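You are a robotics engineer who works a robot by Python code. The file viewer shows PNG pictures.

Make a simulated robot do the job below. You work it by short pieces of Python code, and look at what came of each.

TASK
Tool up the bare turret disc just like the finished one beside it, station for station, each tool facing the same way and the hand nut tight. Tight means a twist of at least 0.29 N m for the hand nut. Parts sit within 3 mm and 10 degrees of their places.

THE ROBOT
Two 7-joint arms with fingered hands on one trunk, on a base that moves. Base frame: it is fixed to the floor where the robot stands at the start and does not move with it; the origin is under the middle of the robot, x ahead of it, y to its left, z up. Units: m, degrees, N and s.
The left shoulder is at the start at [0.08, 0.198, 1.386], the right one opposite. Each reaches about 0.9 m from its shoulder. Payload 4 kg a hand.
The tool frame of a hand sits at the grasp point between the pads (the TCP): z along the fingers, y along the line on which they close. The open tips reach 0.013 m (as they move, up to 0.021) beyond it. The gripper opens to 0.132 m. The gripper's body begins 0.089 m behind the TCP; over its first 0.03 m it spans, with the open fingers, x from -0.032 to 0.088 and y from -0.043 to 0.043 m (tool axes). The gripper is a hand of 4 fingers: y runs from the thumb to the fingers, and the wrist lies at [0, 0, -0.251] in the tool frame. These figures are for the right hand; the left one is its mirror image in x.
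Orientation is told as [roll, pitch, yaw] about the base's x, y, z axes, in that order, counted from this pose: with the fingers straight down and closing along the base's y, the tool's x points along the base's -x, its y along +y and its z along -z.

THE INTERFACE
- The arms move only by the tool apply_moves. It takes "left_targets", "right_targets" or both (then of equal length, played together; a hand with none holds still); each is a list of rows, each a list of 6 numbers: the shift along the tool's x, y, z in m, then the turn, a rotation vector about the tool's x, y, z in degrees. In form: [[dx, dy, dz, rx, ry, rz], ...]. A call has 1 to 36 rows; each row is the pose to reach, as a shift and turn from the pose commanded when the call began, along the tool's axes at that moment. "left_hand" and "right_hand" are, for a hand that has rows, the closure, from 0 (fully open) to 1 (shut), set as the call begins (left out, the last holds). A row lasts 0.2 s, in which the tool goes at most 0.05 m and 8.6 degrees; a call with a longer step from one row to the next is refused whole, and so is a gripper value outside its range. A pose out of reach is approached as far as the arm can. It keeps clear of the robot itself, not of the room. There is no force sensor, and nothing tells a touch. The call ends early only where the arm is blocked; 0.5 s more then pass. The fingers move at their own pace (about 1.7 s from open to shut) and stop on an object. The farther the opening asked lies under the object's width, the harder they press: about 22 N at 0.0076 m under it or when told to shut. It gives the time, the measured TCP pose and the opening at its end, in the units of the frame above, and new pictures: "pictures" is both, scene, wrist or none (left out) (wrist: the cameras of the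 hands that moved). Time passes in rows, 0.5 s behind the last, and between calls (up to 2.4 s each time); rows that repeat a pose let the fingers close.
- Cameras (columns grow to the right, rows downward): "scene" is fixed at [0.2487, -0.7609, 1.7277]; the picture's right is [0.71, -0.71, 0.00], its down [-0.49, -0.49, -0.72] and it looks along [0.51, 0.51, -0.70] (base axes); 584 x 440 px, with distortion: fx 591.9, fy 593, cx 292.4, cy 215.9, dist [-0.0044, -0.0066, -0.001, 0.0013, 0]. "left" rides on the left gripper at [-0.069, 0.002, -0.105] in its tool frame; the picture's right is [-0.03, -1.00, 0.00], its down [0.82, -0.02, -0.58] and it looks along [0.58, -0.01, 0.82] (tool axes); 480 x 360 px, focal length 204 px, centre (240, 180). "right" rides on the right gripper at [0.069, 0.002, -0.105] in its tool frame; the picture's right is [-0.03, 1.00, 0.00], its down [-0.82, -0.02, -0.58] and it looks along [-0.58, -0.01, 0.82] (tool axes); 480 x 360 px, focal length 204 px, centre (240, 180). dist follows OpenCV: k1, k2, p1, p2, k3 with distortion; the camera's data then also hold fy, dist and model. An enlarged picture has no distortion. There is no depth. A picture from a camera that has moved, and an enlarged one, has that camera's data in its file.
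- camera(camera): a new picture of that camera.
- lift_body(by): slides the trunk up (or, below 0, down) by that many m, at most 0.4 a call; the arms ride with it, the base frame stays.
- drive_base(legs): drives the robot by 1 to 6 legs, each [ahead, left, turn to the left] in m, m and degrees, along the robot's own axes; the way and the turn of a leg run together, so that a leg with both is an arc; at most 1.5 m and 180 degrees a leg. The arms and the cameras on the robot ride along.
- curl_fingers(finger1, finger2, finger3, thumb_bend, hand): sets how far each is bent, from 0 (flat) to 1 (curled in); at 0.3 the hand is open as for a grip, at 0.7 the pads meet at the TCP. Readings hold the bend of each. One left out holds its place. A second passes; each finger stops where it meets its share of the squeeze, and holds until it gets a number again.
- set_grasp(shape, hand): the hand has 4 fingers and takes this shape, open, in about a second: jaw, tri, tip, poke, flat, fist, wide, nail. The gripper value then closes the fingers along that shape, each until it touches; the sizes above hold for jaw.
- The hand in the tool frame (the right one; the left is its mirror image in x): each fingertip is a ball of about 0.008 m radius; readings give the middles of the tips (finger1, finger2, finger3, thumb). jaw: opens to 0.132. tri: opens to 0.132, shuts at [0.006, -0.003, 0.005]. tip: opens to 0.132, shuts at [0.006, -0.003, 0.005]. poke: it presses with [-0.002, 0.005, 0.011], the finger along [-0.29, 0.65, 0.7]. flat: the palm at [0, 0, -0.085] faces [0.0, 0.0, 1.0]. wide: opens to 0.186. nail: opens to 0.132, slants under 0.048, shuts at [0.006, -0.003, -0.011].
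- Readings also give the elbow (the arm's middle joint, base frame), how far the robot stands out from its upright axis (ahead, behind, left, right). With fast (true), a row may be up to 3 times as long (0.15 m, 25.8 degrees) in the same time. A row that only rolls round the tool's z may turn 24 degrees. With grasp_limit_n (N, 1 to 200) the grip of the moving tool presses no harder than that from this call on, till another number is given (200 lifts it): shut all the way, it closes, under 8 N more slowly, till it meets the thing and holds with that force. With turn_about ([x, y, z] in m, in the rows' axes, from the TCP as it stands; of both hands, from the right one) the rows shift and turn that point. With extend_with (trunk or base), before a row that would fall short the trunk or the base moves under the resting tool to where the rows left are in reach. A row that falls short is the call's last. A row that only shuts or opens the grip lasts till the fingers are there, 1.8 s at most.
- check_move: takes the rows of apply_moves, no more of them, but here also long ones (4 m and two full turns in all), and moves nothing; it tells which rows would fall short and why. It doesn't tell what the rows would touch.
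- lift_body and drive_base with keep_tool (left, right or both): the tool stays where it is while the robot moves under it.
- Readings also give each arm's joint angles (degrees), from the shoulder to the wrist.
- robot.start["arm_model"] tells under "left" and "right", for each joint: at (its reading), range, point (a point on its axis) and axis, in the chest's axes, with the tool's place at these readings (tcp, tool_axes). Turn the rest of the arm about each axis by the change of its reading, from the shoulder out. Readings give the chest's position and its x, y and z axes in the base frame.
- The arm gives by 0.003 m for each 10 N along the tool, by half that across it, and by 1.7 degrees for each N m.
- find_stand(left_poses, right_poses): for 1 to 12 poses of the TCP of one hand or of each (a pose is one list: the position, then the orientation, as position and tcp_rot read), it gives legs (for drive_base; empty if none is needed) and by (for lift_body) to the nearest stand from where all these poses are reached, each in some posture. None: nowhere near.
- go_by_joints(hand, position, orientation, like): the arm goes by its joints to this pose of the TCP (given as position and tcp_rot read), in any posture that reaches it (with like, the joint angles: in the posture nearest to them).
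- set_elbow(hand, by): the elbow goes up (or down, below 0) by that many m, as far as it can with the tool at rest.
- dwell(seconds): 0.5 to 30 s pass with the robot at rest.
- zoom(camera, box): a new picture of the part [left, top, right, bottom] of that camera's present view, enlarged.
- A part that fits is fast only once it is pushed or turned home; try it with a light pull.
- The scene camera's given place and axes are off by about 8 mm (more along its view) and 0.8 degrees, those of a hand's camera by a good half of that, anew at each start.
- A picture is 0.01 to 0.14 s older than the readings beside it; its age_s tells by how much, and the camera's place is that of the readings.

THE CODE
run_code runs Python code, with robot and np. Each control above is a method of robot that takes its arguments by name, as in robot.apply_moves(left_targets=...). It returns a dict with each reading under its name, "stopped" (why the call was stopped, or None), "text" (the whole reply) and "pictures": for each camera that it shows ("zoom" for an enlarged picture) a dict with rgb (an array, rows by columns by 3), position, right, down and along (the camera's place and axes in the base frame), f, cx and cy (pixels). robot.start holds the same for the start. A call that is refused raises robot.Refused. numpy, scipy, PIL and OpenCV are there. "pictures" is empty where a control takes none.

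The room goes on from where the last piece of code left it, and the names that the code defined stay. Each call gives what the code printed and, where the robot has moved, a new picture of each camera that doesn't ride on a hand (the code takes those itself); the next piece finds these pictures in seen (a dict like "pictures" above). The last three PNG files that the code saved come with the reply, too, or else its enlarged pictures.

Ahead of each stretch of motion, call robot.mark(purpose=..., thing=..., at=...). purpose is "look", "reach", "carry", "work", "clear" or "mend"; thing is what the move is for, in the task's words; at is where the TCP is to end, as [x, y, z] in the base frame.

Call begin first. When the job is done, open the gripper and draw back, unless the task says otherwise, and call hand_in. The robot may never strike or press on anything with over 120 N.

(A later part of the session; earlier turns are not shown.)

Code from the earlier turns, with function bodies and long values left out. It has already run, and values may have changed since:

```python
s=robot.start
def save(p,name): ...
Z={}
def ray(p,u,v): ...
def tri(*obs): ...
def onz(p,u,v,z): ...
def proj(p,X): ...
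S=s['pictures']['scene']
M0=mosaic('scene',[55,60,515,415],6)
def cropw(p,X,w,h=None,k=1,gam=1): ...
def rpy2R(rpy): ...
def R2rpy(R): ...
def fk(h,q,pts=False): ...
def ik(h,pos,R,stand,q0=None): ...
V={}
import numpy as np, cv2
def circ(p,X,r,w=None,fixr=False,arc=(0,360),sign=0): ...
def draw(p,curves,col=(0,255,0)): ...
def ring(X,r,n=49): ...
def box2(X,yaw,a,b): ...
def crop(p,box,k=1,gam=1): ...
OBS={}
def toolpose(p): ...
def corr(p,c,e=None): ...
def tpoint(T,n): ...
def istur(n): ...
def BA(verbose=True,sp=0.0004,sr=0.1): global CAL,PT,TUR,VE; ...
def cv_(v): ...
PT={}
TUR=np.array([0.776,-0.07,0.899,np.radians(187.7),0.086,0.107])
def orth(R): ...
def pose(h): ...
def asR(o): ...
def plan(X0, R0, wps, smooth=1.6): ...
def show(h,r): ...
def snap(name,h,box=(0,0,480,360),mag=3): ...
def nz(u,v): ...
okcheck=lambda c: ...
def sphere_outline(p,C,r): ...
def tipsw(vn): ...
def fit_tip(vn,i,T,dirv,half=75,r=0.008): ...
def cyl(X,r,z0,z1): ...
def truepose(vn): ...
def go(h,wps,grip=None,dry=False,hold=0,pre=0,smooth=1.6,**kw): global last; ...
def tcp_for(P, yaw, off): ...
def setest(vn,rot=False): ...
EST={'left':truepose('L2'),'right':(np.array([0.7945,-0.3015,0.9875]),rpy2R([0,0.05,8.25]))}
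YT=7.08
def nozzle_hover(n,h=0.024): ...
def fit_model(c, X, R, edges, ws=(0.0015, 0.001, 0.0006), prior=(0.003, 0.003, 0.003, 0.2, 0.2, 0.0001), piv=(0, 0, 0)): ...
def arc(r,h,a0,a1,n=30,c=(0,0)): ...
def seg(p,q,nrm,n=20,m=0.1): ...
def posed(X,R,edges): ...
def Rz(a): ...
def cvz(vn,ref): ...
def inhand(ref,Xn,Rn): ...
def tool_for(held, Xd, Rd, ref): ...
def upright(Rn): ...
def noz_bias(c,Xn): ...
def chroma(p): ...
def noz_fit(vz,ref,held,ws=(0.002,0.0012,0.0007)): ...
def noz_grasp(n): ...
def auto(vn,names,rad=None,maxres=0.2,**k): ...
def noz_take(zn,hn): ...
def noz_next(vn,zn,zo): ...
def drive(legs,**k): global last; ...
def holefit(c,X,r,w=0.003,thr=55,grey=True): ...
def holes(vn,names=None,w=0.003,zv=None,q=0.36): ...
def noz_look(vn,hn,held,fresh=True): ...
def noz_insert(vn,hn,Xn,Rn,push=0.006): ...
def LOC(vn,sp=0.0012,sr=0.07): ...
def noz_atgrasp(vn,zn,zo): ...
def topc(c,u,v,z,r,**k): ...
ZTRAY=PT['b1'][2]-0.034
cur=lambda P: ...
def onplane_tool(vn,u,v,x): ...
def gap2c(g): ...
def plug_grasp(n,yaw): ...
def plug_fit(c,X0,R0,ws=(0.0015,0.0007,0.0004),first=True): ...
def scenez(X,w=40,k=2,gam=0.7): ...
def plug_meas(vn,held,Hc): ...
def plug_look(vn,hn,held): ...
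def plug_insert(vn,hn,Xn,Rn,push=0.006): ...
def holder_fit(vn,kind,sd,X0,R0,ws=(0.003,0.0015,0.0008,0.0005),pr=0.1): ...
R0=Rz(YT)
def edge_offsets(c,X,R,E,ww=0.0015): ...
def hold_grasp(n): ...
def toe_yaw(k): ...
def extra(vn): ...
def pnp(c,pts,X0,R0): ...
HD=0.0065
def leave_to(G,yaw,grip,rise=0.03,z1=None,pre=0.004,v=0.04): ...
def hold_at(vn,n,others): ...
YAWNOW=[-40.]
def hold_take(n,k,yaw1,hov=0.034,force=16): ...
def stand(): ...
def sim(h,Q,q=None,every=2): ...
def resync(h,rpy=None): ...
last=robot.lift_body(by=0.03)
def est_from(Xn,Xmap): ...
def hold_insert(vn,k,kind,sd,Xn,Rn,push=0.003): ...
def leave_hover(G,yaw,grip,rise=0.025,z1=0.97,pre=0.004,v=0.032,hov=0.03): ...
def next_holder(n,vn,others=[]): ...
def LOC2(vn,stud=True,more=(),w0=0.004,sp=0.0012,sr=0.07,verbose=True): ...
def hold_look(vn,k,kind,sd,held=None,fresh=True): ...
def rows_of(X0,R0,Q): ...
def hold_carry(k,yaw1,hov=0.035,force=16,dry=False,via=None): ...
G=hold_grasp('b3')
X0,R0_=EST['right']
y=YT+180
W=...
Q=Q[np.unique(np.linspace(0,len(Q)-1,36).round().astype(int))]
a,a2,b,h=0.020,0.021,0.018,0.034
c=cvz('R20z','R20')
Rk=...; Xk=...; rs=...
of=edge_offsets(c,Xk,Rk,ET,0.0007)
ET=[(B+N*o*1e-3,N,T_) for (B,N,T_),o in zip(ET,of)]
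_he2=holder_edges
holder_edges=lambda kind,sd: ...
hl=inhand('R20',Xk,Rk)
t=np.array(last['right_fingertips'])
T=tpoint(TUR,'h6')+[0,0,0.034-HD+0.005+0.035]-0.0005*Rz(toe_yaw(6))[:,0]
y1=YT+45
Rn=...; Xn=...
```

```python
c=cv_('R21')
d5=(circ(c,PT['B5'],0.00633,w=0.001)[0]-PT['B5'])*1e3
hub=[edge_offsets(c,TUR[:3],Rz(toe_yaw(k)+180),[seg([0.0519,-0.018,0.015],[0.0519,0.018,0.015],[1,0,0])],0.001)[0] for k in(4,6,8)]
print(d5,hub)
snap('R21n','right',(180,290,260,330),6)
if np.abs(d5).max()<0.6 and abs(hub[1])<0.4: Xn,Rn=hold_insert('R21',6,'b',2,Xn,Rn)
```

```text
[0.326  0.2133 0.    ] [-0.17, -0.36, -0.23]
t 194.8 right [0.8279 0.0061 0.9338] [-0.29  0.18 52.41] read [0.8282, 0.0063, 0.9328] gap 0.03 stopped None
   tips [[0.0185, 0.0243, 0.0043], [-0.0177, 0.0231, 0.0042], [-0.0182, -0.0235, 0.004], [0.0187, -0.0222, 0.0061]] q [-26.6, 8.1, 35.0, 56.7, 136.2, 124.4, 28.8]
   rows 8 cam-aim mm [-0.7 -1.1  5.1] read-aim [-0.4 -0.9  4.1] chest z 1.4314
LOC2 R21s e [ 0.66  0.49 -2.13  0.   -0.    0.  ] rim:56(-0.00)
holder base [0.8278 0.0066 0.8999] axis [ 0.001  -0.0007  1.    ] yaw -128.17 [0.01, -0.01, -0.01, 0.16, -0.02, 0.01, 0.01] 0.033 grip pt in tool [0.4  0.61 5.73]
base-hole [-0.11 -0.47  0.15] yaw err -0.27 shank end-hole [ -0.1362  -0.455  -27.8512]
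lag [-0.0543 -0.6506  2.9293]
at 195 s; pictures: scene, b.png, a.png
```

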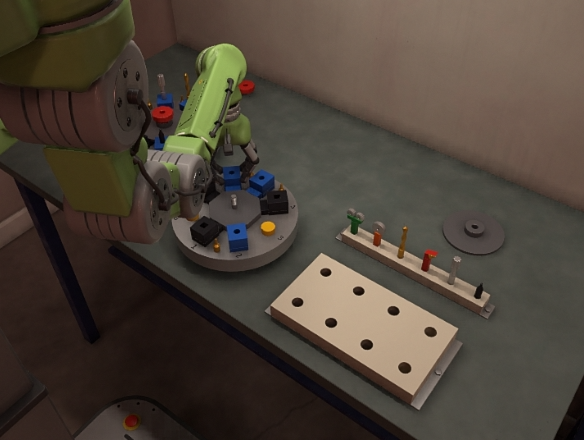

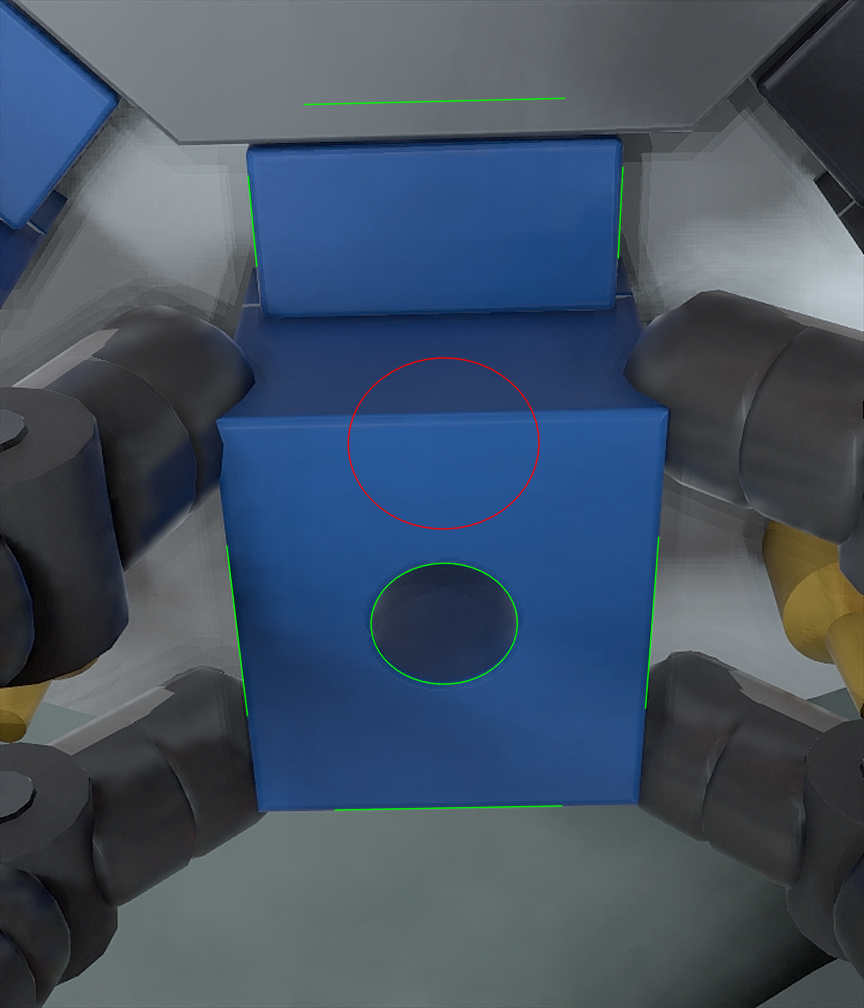

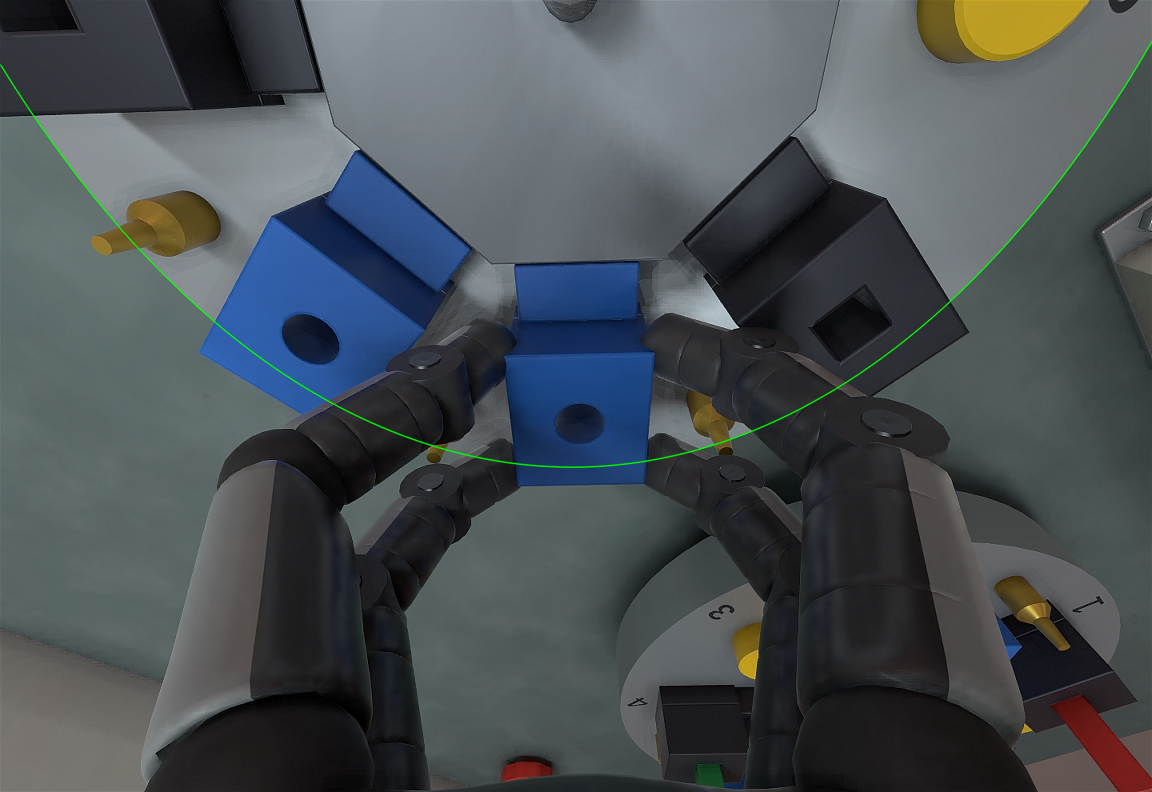

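```python
Sc=cv_('S');R1=cv_('R1');R3=cv_('R3');R8=cv_('R8');R9=cv_('R9');R21n=cvz('R21n','R21')
sd_=proj(M0,onz(Z['disc'],291,175,0.855))
print('disc hole',tri((Sc,*sd_),(R1,487,803),(R3,510,766),(R9,628/0.8,738/0.8)))
sn_=proj(M0,onz(Z['nut'],274,203,0.855))
print('nut hole',tri((Sc,*sn_),(R3,1408,829),(cv_('R21'),532/0.8,741/0.8)))
D0=tri((Sc,*sd_),(R1,487,803),(R3,510,766))[0];N0=tri((Sc,*sn_),(R3,1408,829),(cv_('R21'),532/0.8,741/0.8))[0]
print('table z',tri((R3,890,93),(Sc,*proj(M0,onz(Z['tray'],29,199,0.83)))))
A=cropw(Sc,D0-[0,0,0.01],420,320,2.6,0.7);B=cropw(Sc,N0-[0,0,0.008],160,130,5,0.7)
save(draw(A,[ring(D0,0.0065),ring(D0,0.02),ring(D0-[0,0,0.014],0.02),ring(D0-[0,0,0.014],0.065,99),ring(D0-[0,0,0.020],0.065,99)]),'a.png')
B2=cropw(R21n,N0-[0,0,0.008],160,130,5,0.7)
cur=[ring(N0,0.006),ring(N0,0.025),ring(N0-[0,0,0.016],0.025)]
save(np.hstack([draw(B,cur)['rgb'][:640,:790],draw(B2,cur)['rgb'][:640,:790]]),'b.png')
# shelf: left end of its front edge in two views
r1=cv_(dict(R0,cam='right'));r2=cv_('R11')
print('shelf corner',tri((r1,442.5,152.5),(r2,634/0.8,757/0.8)))
print('shelf',[onz(r1,442.5,152.5,z) for z in(0.25,0.3,0.35)])
sc=cv_(dict(seen['scene'],cam='scene'));print('shelf corner scene',tri((r1,442.5,152.5),(sc,110,251)))
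save(crop(seen['scene'],[0,150,292,370],4,0.5),'c.png')
```

```text
disc hole (array([ 1.1227, -0.4232,  0.8592]), [0.0012, 0.0008, 0.0005, 0.0016])
nut hole (array([1.1575, 0.3339, 0.8582]), [0.0003, 0.0003, 0.0004])
table z (array([ 0.6712, -0.2552,  0.8417]), [0.0006, 0.0006])
Traceback (most recent call last):
  File "code94", line 14, in <module>
    r1=cv_(dict(R0,cam='right'));r2=cv_('R11')
           ~~~~^^^^^^^^^^^^^^^^
ValueError: dictionary update sequence element #0 has length 3; 2 is required
at 195 s; pictures: a.png, b.png
```

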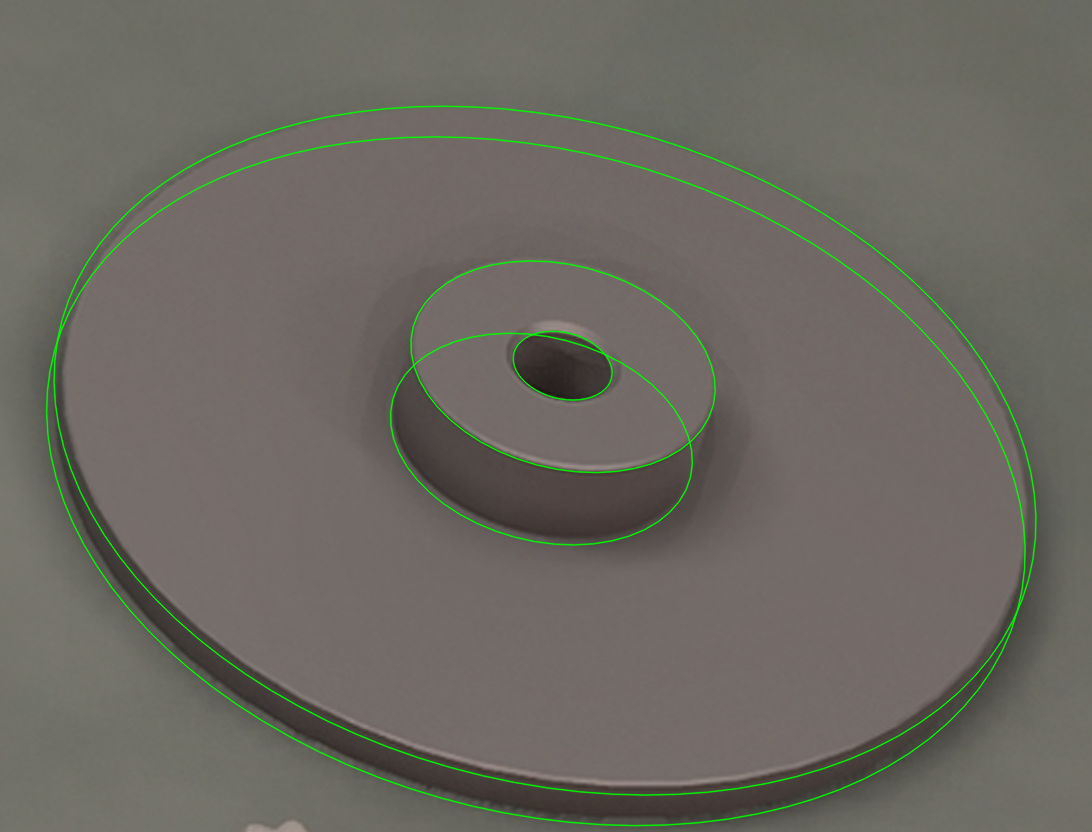

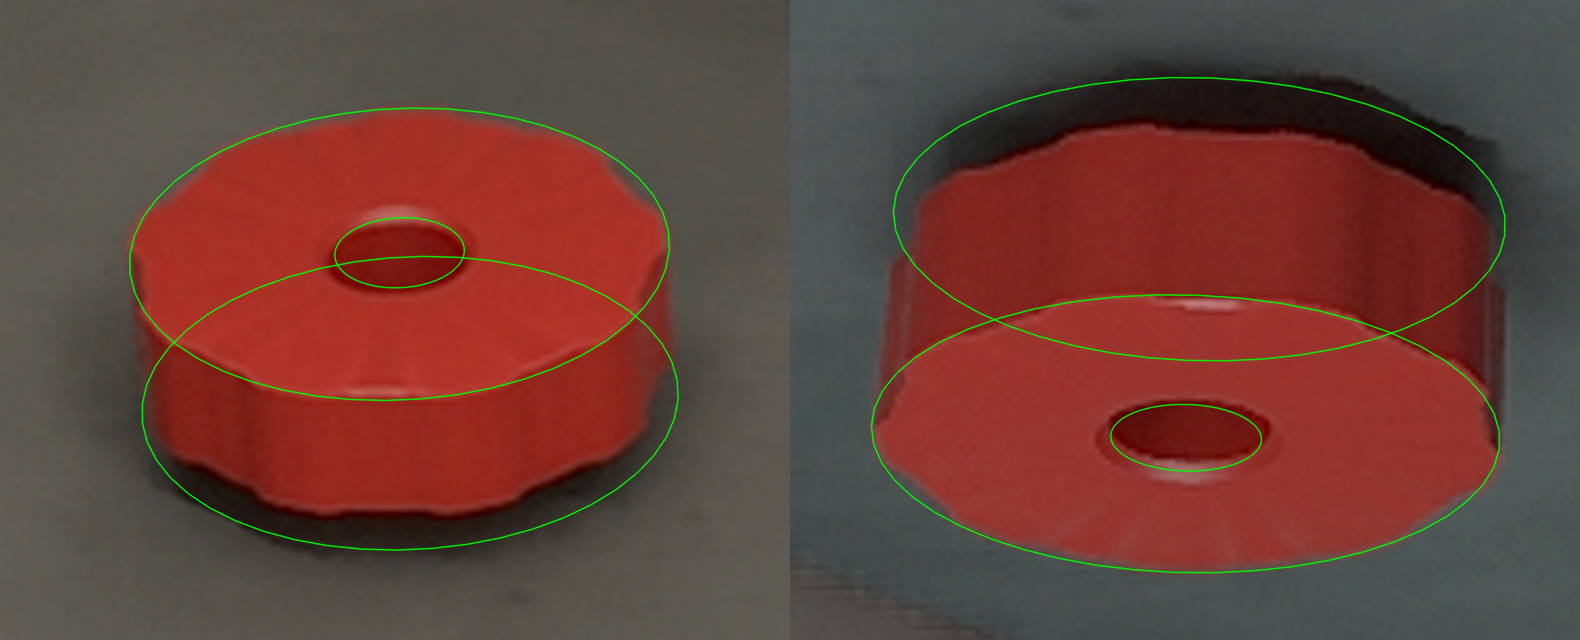

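```python
r1=cv_(dict(s['pictures']['right'],cam='right'));r2=cv_('R11')
print('shelf corner',tri((r1,442.5,152.5),(r2,634/0.8,757/0.8)))
sc=cv_(dict(seen['scene'],cam='scene'));print('shelf corner scene',tri((r1,442.5,152.5),(sc,110,251)))
save(crop(seen['scene'],[0,150,292,370],4,0.5),'c.png')
l0=cv_(dict(s['pictures']['left'],cam='left'))
save(crop(V['R8'],[0,0,720,400],1.6,0.7),'a.png')
print(robot.find_stand(right_poses=[[1.1227,-0.4232,0.86,0,0,0],[0.774,-0.062,0.99,0,0,0]])['text'])
print(robot.find_stand(left_poses=[[1.1575,0.334,0.857,0,0,180],[0.774,-0.062,0.97,0,0,90]])['text'])
```

```text
shelf corner (array([0.4636, 0.0915, 0.8326]), [0.0579, 0.0579])
shelf corner scene (array([0.749 , 0.6178, 0.2792]), [0.0034, 0.0034])
legs: [[0.225, -0.075, 0.0]]
by: -0.1
legs: [[0.3, 0.0, 0.0]]
by: -0.1
at 195 s; pictures: scene, c.png, a.png
```

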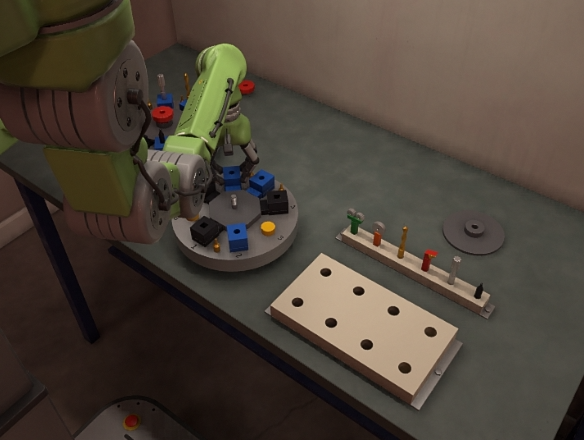

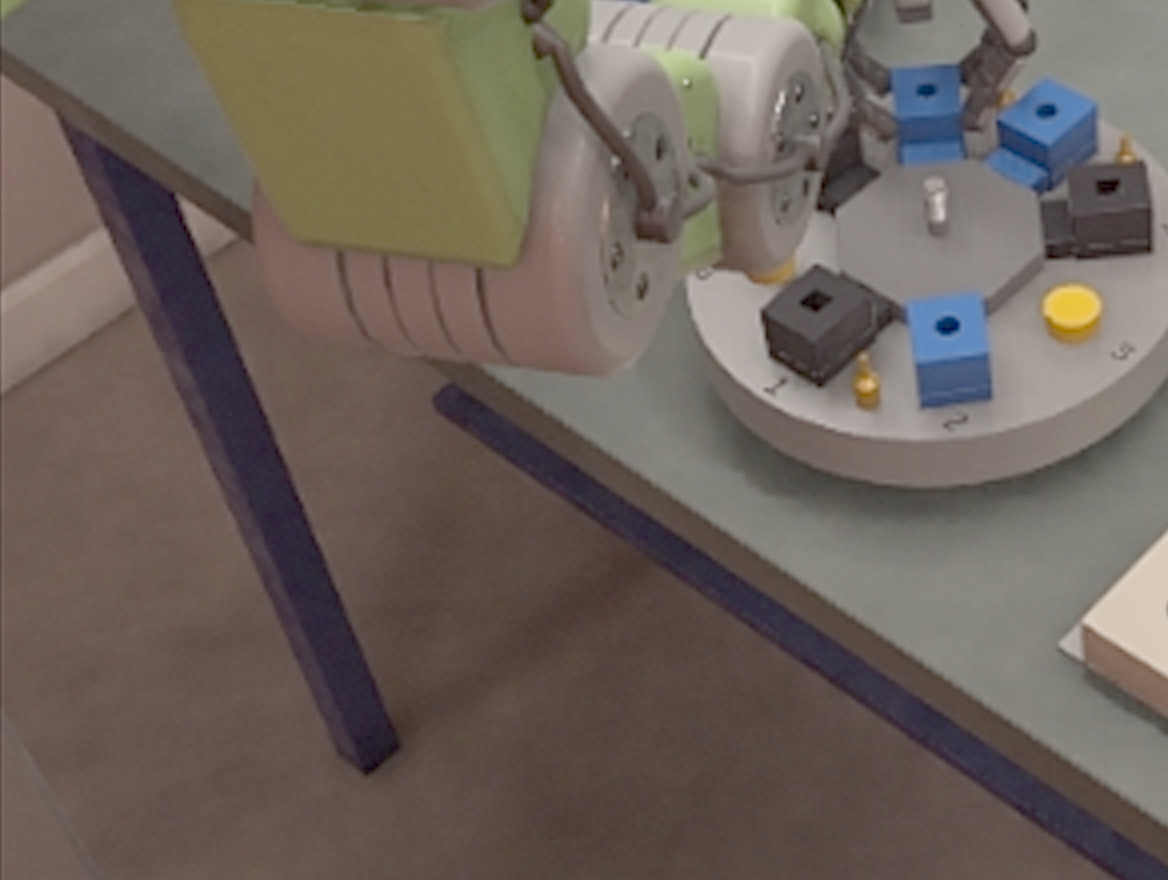

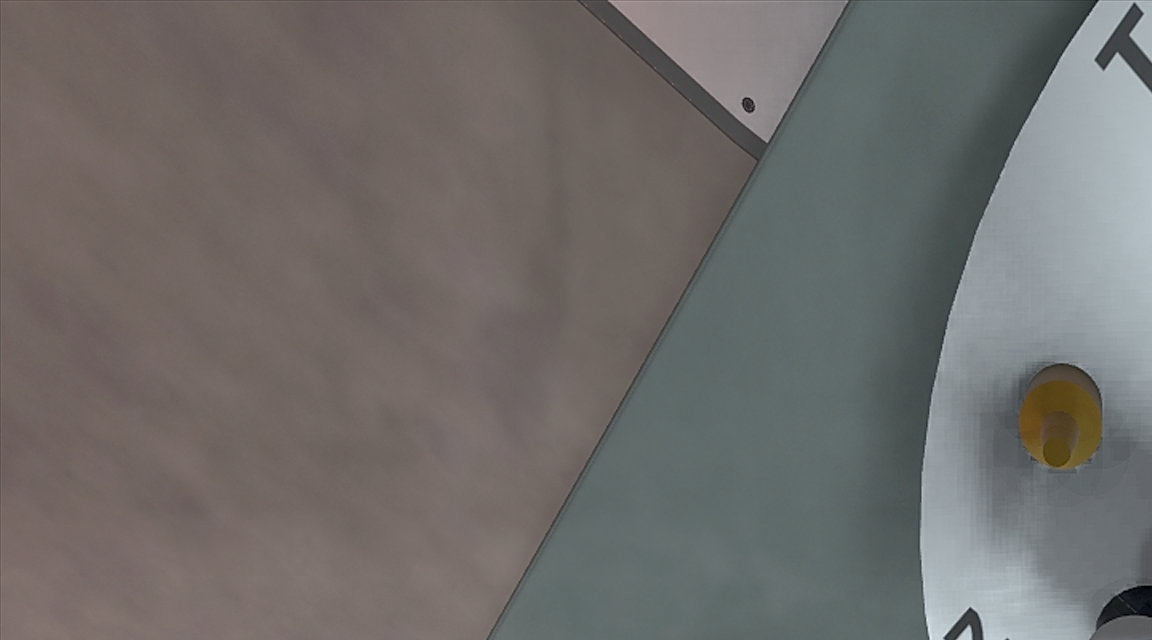

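```python
Sc=cv_('S')
F0=onz(Sc,*proj(M0,onz(Z['fin'],283,182,0.95)),0.951);print(F0)
FC,rr,res=circ(Sc,[F0[0],F0[1],TUR[2]],0.13,w=0.004,fixr=True,arc=(150,330));print(FC,rr,res)
pl=circ(cv_('L1'),[FC[0]+0.011,FC[1]-0.087,TUR[2]+0.014],0.013,w=0.003);print('plug3',pl,np.degrees(np.arctan2(*(pl[0]-FC)[1::-1])))
def fst(k): a=TUR[3]+np.radians(45*(k-1));return FC+0.088*np.array([np.cos(a),np.sin(a),0])
def height(c,X,u,v):
    o,d=ray(c,u,v);t=((np.array(X)[:2]-o[:2])@d[:2])/(d[:2]@d[:2]);P=o+t*d;return round(P[2],4),round(np.linalg.norm(P[:2]-X[:2]),4)
Zf=cv_(dict(Z['fin'],cam='scene'))
for k,uv in {5:(372,32),6:(275,39),7:(174,78),2:(273,246),1:(161,211),4:(421,118)}.items(): print(k,fst(k),height(Zf,fst(k),*uv))
print('nut top',height(Zf,FC,283,182))
save(draw(crop(cropw(Sc,FC+[0,0,0.03],760,680),[0,0,760,680],1.6,0.7),[ring(FC,0.13,99),ring(FC+[0,0,0.0205],0.064,99),ring(FC+[0,0,0.0335],0.02),ring(FC+[0,0,0.0515],0.025)]),'a.png')
```

```text
[0.8463 0.272  0.951 ]
[0.8434 0.269  0.8998] 0.13 7.51608212216282e-05
plug3 (array([0.8547, 0.1808, 0.9138]), np.float64(0.013875926853800253), np.float64(6.595520452989367e-05)) -82.70090780437398
5 [0.9308 0.2799 0.8998] (np.float64(1.0151), np.float64(0.0007))
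6 [0.8975 0.3384 0.8998] (np.float64(1.0), np.float64(0.0012))
7 [0.8326 0.3563 0.8998] (np.float64(0.9933), np.float64(0.0018))
2 [0.7894 0.1995 0.8998] (np.float64(0.9697), np.float64(0.0001))
1 [0.7561 0.2581 0.8998] (np.float64(0.9822), np.float64(0.0004))
4 [0.9129 0.2149 0.8998] (np.float64(0.9913), np.float64(0.0009))
nut top (np.float64(0.9537), np.float64(0.001))
at 195 s; pictures: a.png
```

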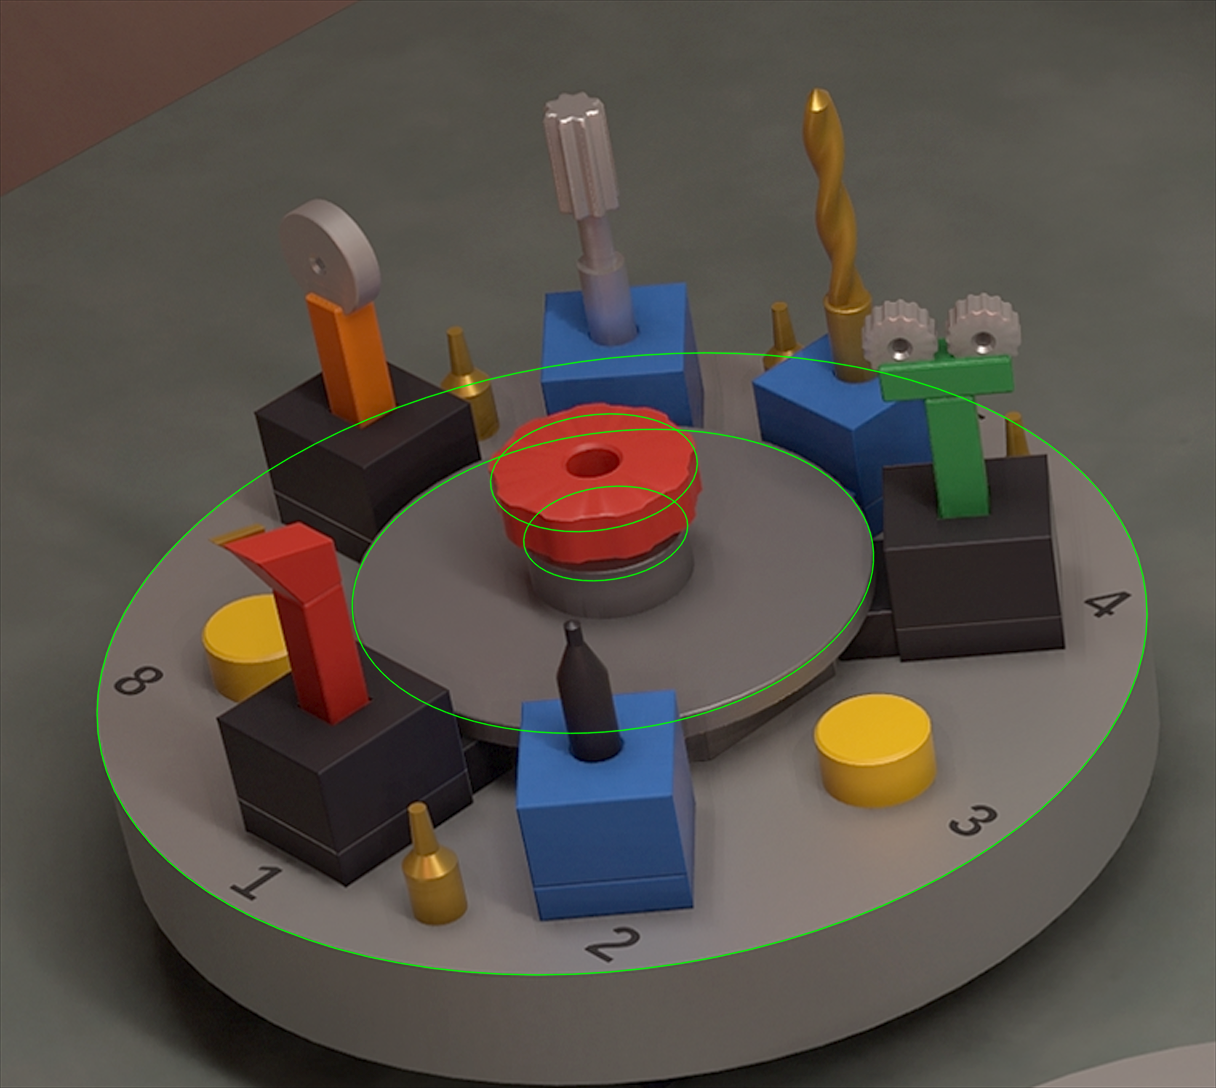

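```python
eu=Rz(YT)[:,0];ev=Rz(YT)[:,1]
R3=cv_('R3')
print('back edge u',[round(onz(R3,u,v,0.84)@eu,3) for u,v in[(600,857),(800,855),(1400,853)]], 'nut u,v',N0@eu,N0@ev)
print('scene back edge',[round(onz(Sc,*proj(M0,onz(S,u,v,0.84)),0.84)@eu,3) for u,v in[(177,43),(400,132)]])
save(crop(V['R21'],[0,650,900,990],1.4,0.6),'a.png')
base=0.51*eu-0.08*ev;print(base)
for h,P,yw,zc in [('left',N0*[1,1,0]+[0,0,1.06],YT+180,1.43),('left',N0*[1,1,0]+[0,0,0.93],YT+180,1.30),('left',N0*[1,1,0]+[0,0,0.856],YT+180,1.30),('right',D0*[1,1,0]+[0,0,1.04],YT,1.43),('right',D0*[1,1,0]+[0,0,0.86],YT,1.30)]:
    q,e=ik(h,P,asR(yw),(base[0],base[1],YT,zc),[0,30,20,40,140,120,50]);_,_,PP=fk(h,q,True);print(h,q.round(0),round(e,1),[ (Rz(YT)@p_+[base[0],base[1],zc]).round(3) for p_ in PP[2:6]])
```

```text
back edge u [np.float64(1.272), np.float64(1.273), np.float64(1.287)] nut u,v 1.189828959744458 0.18868626487749682
scene back edge [np.float64(1.266), np.float64(1.281)]
[ 0.516  -0.0165  0.    ]
left [  7.  50.  19.  30. 137. 123.  40.] 0.0 [array([0.694, 0.22 , 1.323]), array([0.859, 0.261, 1.297]), array([0.959, 0.285, 1.278]), array([1.158, 0.334, 1.311])]
left [  7.  50.  19.  30. 137. 123.  40.] 0.0 [array([0.694, 0.22 , 1.193]), array([0.859, 0.261, 1.167]), array([0.959, 0.285, 1.148]), array([1.158, 0.334, 1.181])]
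left [  7.  55.   6.  27. 146. 106.  50.] 0.0 [array([0.703, 0.223, 1.205]), array([0.863, 0.262, 1.155]), array([0.956, 0.285, 1.115]), array([1.158, 0.334, 1.107])]
right [ 31.  27.  41.  36. 132. 131.  11.] 0.0 [array([ 0.688, -0.233,  1.281]), array([ 0.843, -0.301,  1.252]), array([ 0.938, -0.342,  1.241]), array([ 1.122, -0.423,  1.291])]
right [ 31.  29.  31.  40. 137. 123.  17.] 0.0 [array([ 0.692, -0.235,  1.153]), array([ 0.841, -0.3  ,  1.099]), array([ 0.934, -0.341,  1.079]), array([ 1.122, -0.423,  1.111])]
at 195 s; pictures: a.png
```

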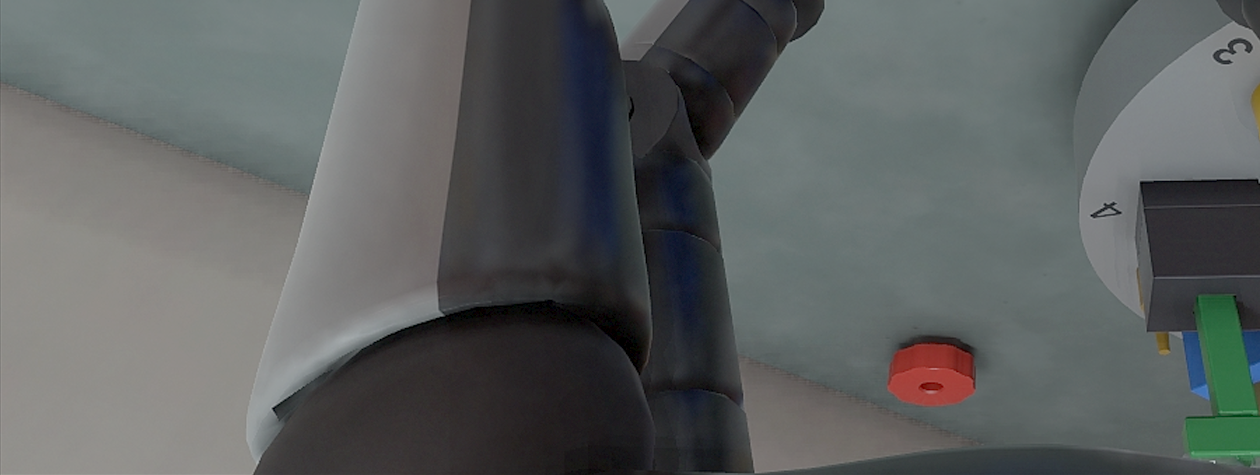

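```python
def go2(W,grip={},hold=0,pre=0,smooth=1.7,dry=False,**kw):
    global last
    Qs={}
    for h,w in W.items():
        X0,R0_=EST[h];Q=plan(X0,R0_,w,smooth) if w else np.r_[X0,R2rpy(R0_)][None]
        Qs[h]=np.vstack([np.r_[X0,R2rpy(R0_)][None]]*pre+[Q])
    n=max(len(q) for q in Qs.values())+hold;assert n<=36,n
    a={}
    for h in Qs: Qs[h]=np.vstack([Qs[h]]+[Qs[h][-1:]]*(n-len(Qs[h])));a[h+'_targets']=rows_of(*EST[h],Qs[h])
    c=robot.check_move(**a)
    if dry or not okcheck(c):
        print(n,'rows',c['text'])
        if dry: return Qs
        raise RuntimeError('check')
    for h,g in grip.items(): a[h+'_hand']=float(g)
    last=robot.apply_moves(**a,**kw)
    for h in Qs:
        EST[h]=(Qs[h][-1,:3].copy(),rpy2R(Qs[h][-1,3:]));X,R=show(h,last);print('   rows',n,'cam-aim mm',((X-EST[h][0])*1e3).round(1),'read-aim',((last[h+'_position']-EST[h][0])*1e3).round(1),'chest z',last['chest position'][2])
    if last['stopped']: print(last['text'])
resync('left')
DISP=np.array([0.516,-0.0165,0])-np.r_[last['chest position'][:2],0];print(DISP)
PL=N0-DISP-0.05*eu;PL[2]=1.065;PR=D0-DISP-0.02*eu;PR[2]=1.04
X0,R0_=EST['right'];e0=R2rpy(R0_);XL=EST['left'][0]
WR=[(X0+[0,0,0.004],e0,0.002),(X0+[0,0,0.028],e0,0.018),(X0+[0.01,-0.03,0.06],YT+45,0.03),(PR,YT+45,0.04)]
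WL=[(XL+[0.10,0.03,0.035],YT+122,0.02),(PL,YT+180,0.02)]
robot.mark(purpose='reach',thing='clamp disc and hand nut',at=list(D0))
go2({'left':WL,'right':WR},grip={'right':gap2c(0.0405),'left':gap2c(0.066)})
snap('L23','left',(0,0,480,330),3);save(crop(V['L23'],[0,0,1440,990],1,0.8),'a.png')
```

```text
[0.182 0.061 0.   ]
t 199.6 left [0.9239 0.2648 1.0623] [  -0.24    0.16 -172.95] read [0.9238, 0.2643, 1.0623] gap 0.0657 stopped None
   tips [[-0.0187, 0.0414, 0.0044], [0.018, 0.0409, 0.005], [0.0177, -0.0399, 0.0047], [-0.0188, -0.0411, 0.0049]] q [6.0, 31.1, 33.4, 44.7, 126.0, 139.9, 28.9]
   rows 19 cam-aim mm [-2.  -1.9 -2.7] read-aim [-2.1 -2.4 -2.7] chest z 1.4332
t 199.6 right [ 0.9195 -0.4894  1.0394] [-0.23 -0.08 52.05] read [0.9189, -0.4891, 1.0395] gap 0.0403 stopped None
   tips [[0.0176, 0.0297, 0.0059], [-0.0188, 0.0279, 0.0052], [-0.018, -0.0281, 0.005], [0.0185, -0.0282, 0.0046]] q [33.7, 18.1, 50.6, 36.9, 131.0, 133.1, -36.5]
   rows 19 cam-aim mm [-0.6 -2.8 -0.6] read-aim [-1.3 -2.5 -0.5] chest z 1.4332
at 200 s; pictures: scene, a.png
```

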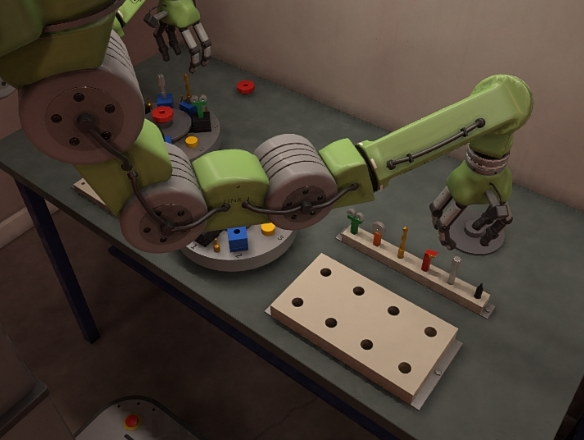

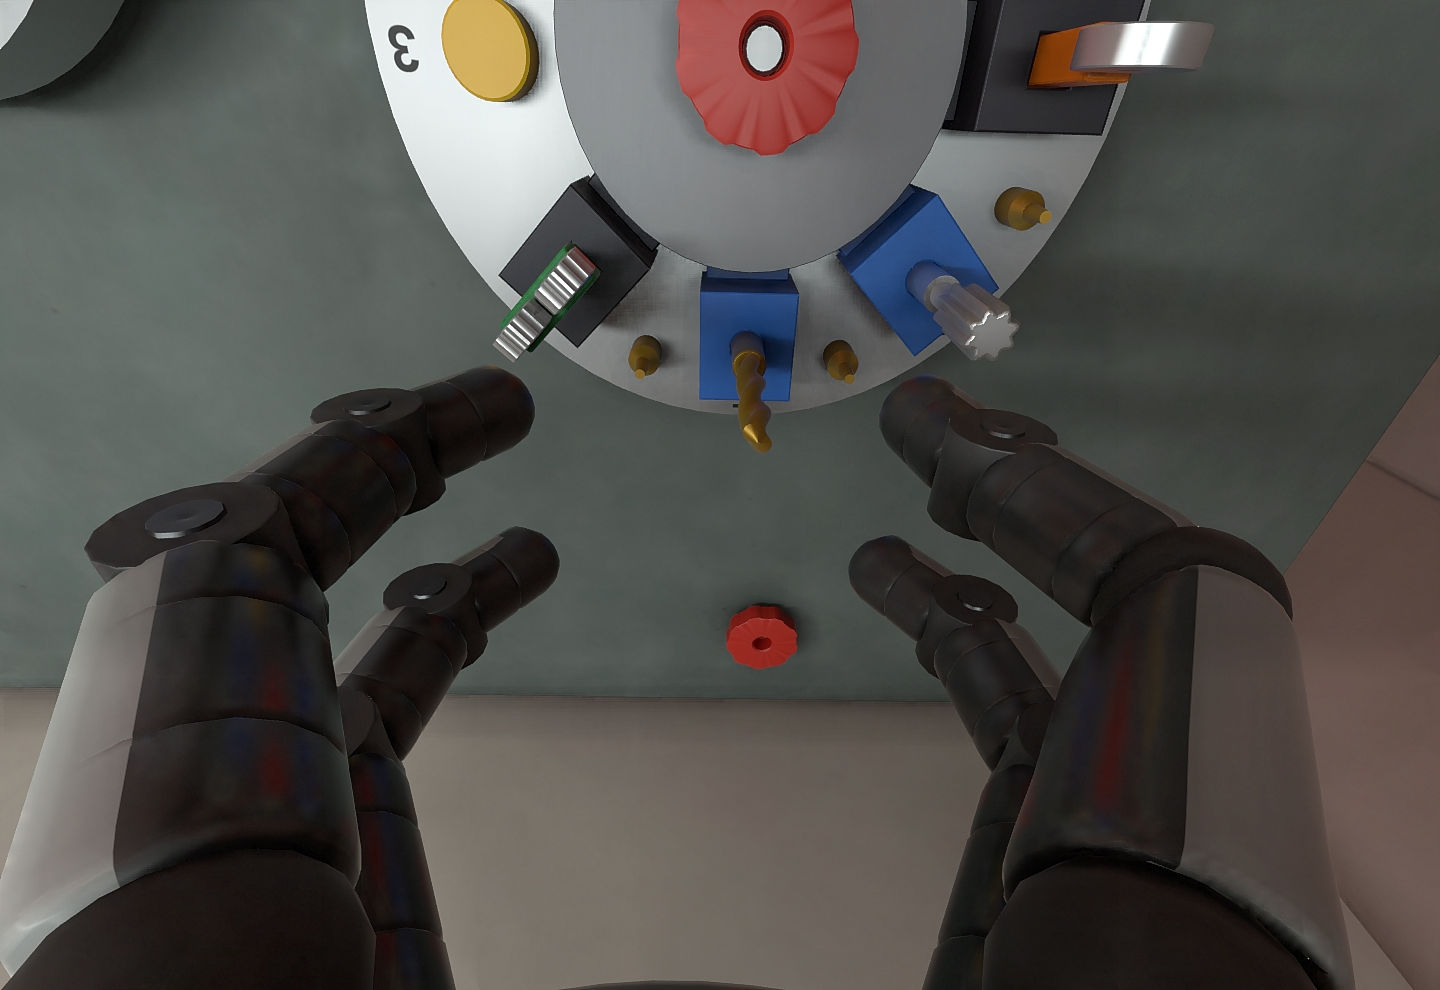

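```python
snap('L23a','left',(320,0,420,60),6);snap('L23b','left',(150,60,240,130),6)
snap('R22','right',(0,0,480,330),3)
save(crop(V['L23a'],[0,0,600,360],2,0.7),'a.png');save(crop(V['L23b'],[0,0,540,420],2,0.7),'b.png');save(crop(V['R22'],[0,0,1440,990],1,0.8),'c.png')
```

```text
at 200 s; pictures: a.png, b.png, c.png
```

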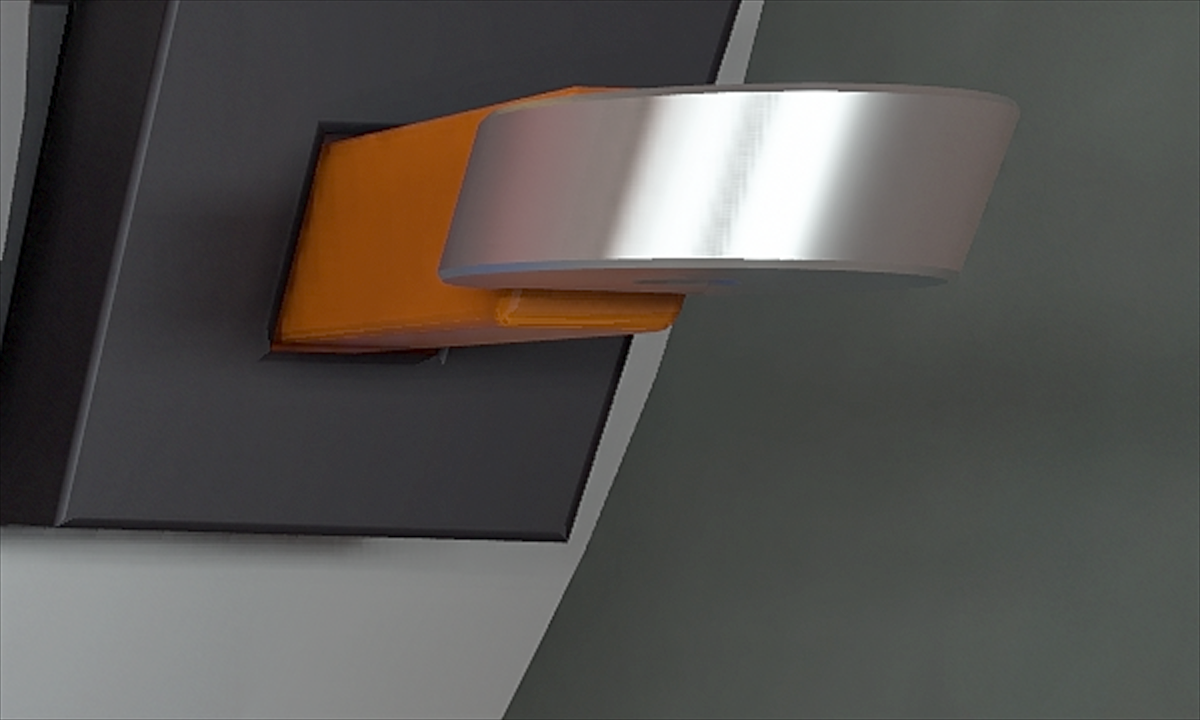

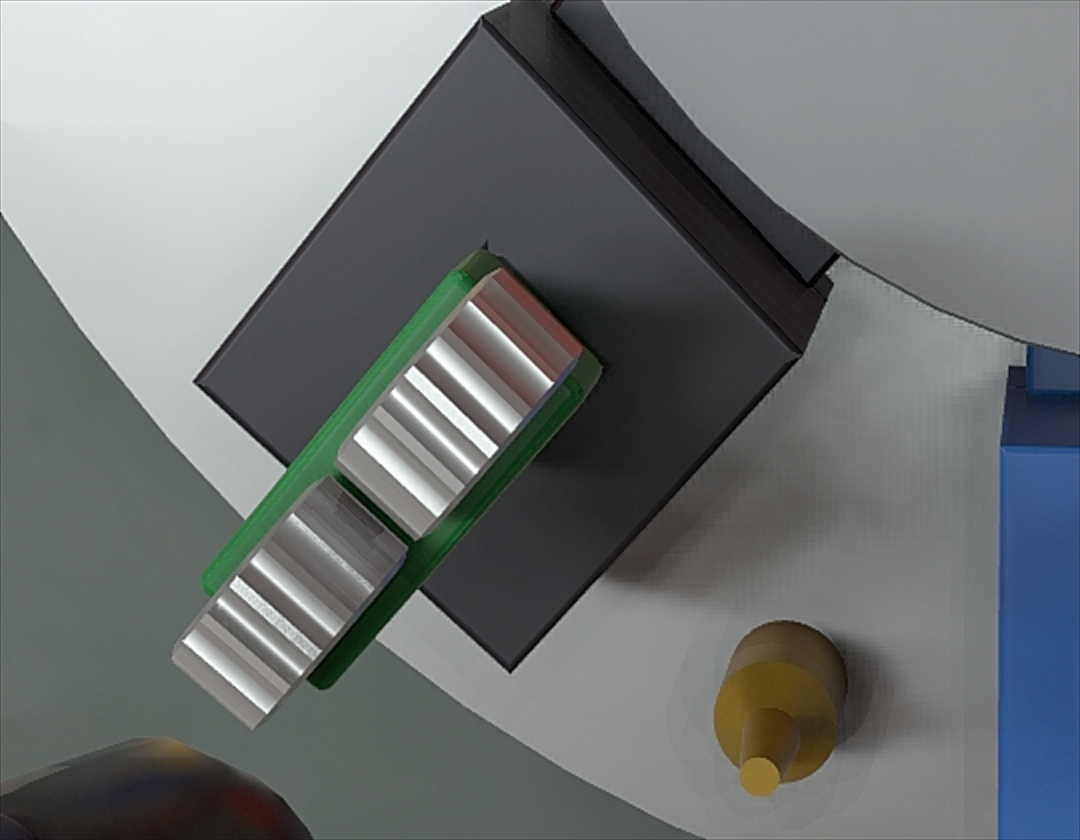

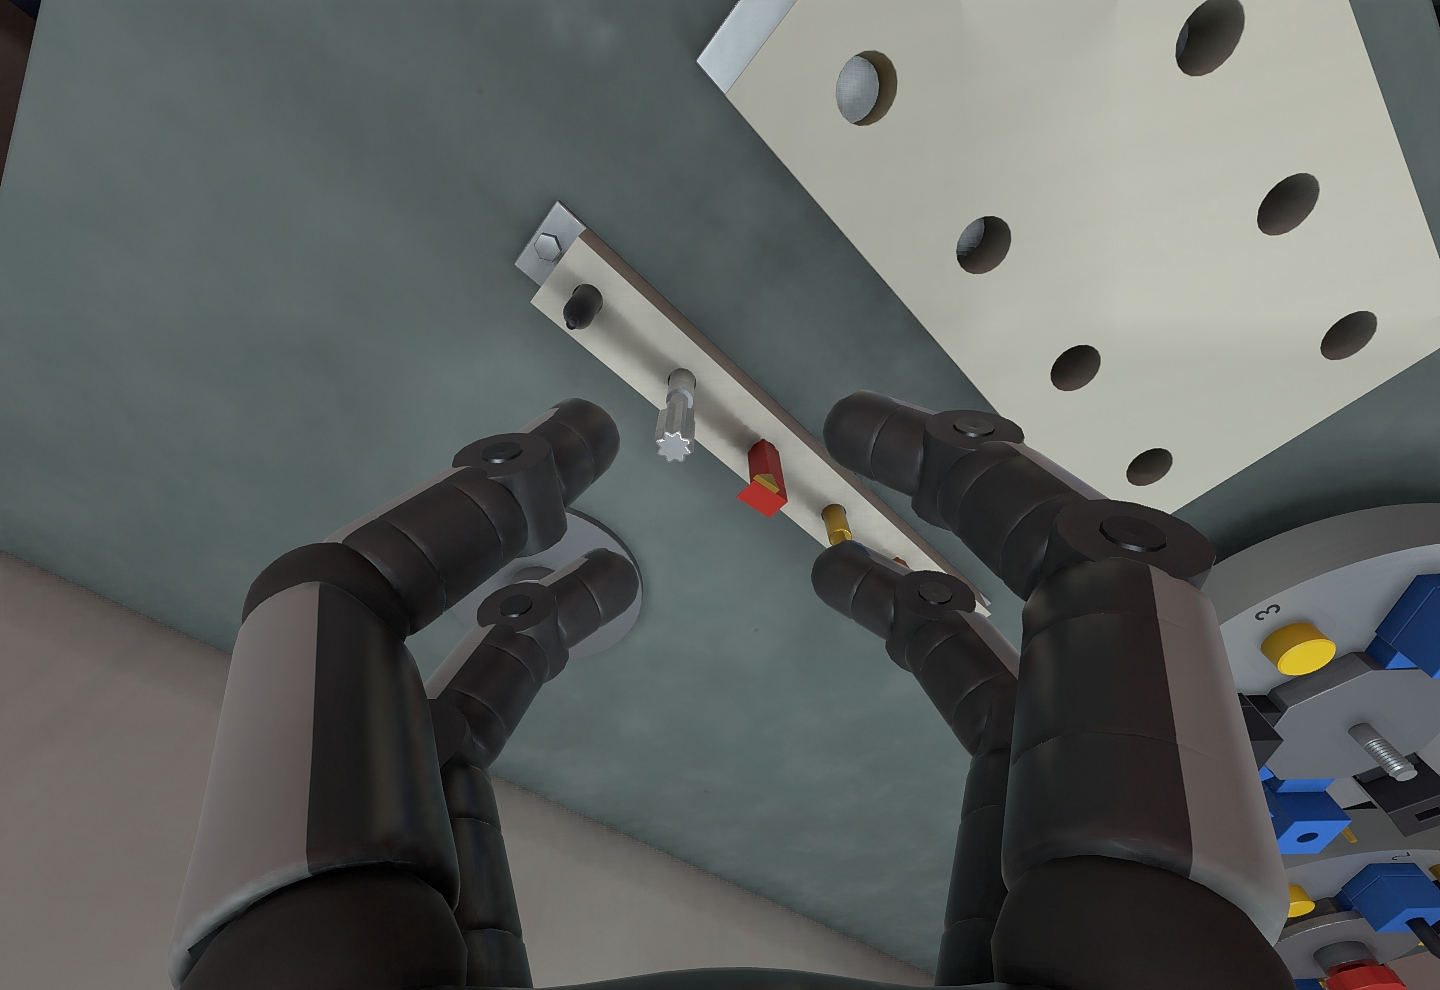

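```python
robot.mark(purpose='reach',thing='clamp disc and hand nut',at=[float(D0[0]),float(D0[1]),0.91])
drive([[0.187,0.034,0]])
assert not last['stopped']
XL=EST['left'][0];print('left u',XL@eu,'dist to finished centre',np.linalg.norm((XL-FC)[:2]))
assert XL@eu>1.11
last=robot.lift_body(by=-0.125);print(last['stopped'],last['chest position'],last['left_position'],last['right_position'],last['left_elbow'],last['stands out'])
resync('left');resync('right')
snap('L24','left',(60,60,420,330),3);snap('R23','right',(60,0,420,330),3)
save(crop(V['L24'],[0,0,1080,810],1,0.8),'a.png');save(crop(V['R23'],[0,0,1080,990],1,0.8),'b.png')
```

```text
None [0.5188, -0.0215, 8.6] [0.5244, -0.0176, 1.4322]
left [1.1092 0.3288 1.0613] [1.1116, 0.3288, 1.0611] [  -0.12    0.09 -172.77]
right [ 1.1074 -0.4251  1.0402] [1.1083, -0.4249, 1.0389] [-0.06 -0.14 52.25]
left u 1.1424749110434393 dist to finished centre 0.2735897237664998
None [0.521, -0.0172, 1.3089] [1.1083, 0.3274, 0.9375] [1.1057, -0.4262, 0.915] [0.8111, 0.2524, 1.1248] [0.695, 0.275, 0.328, 0.561]
at 204 s; pictures: scene, a.png, b.png
```

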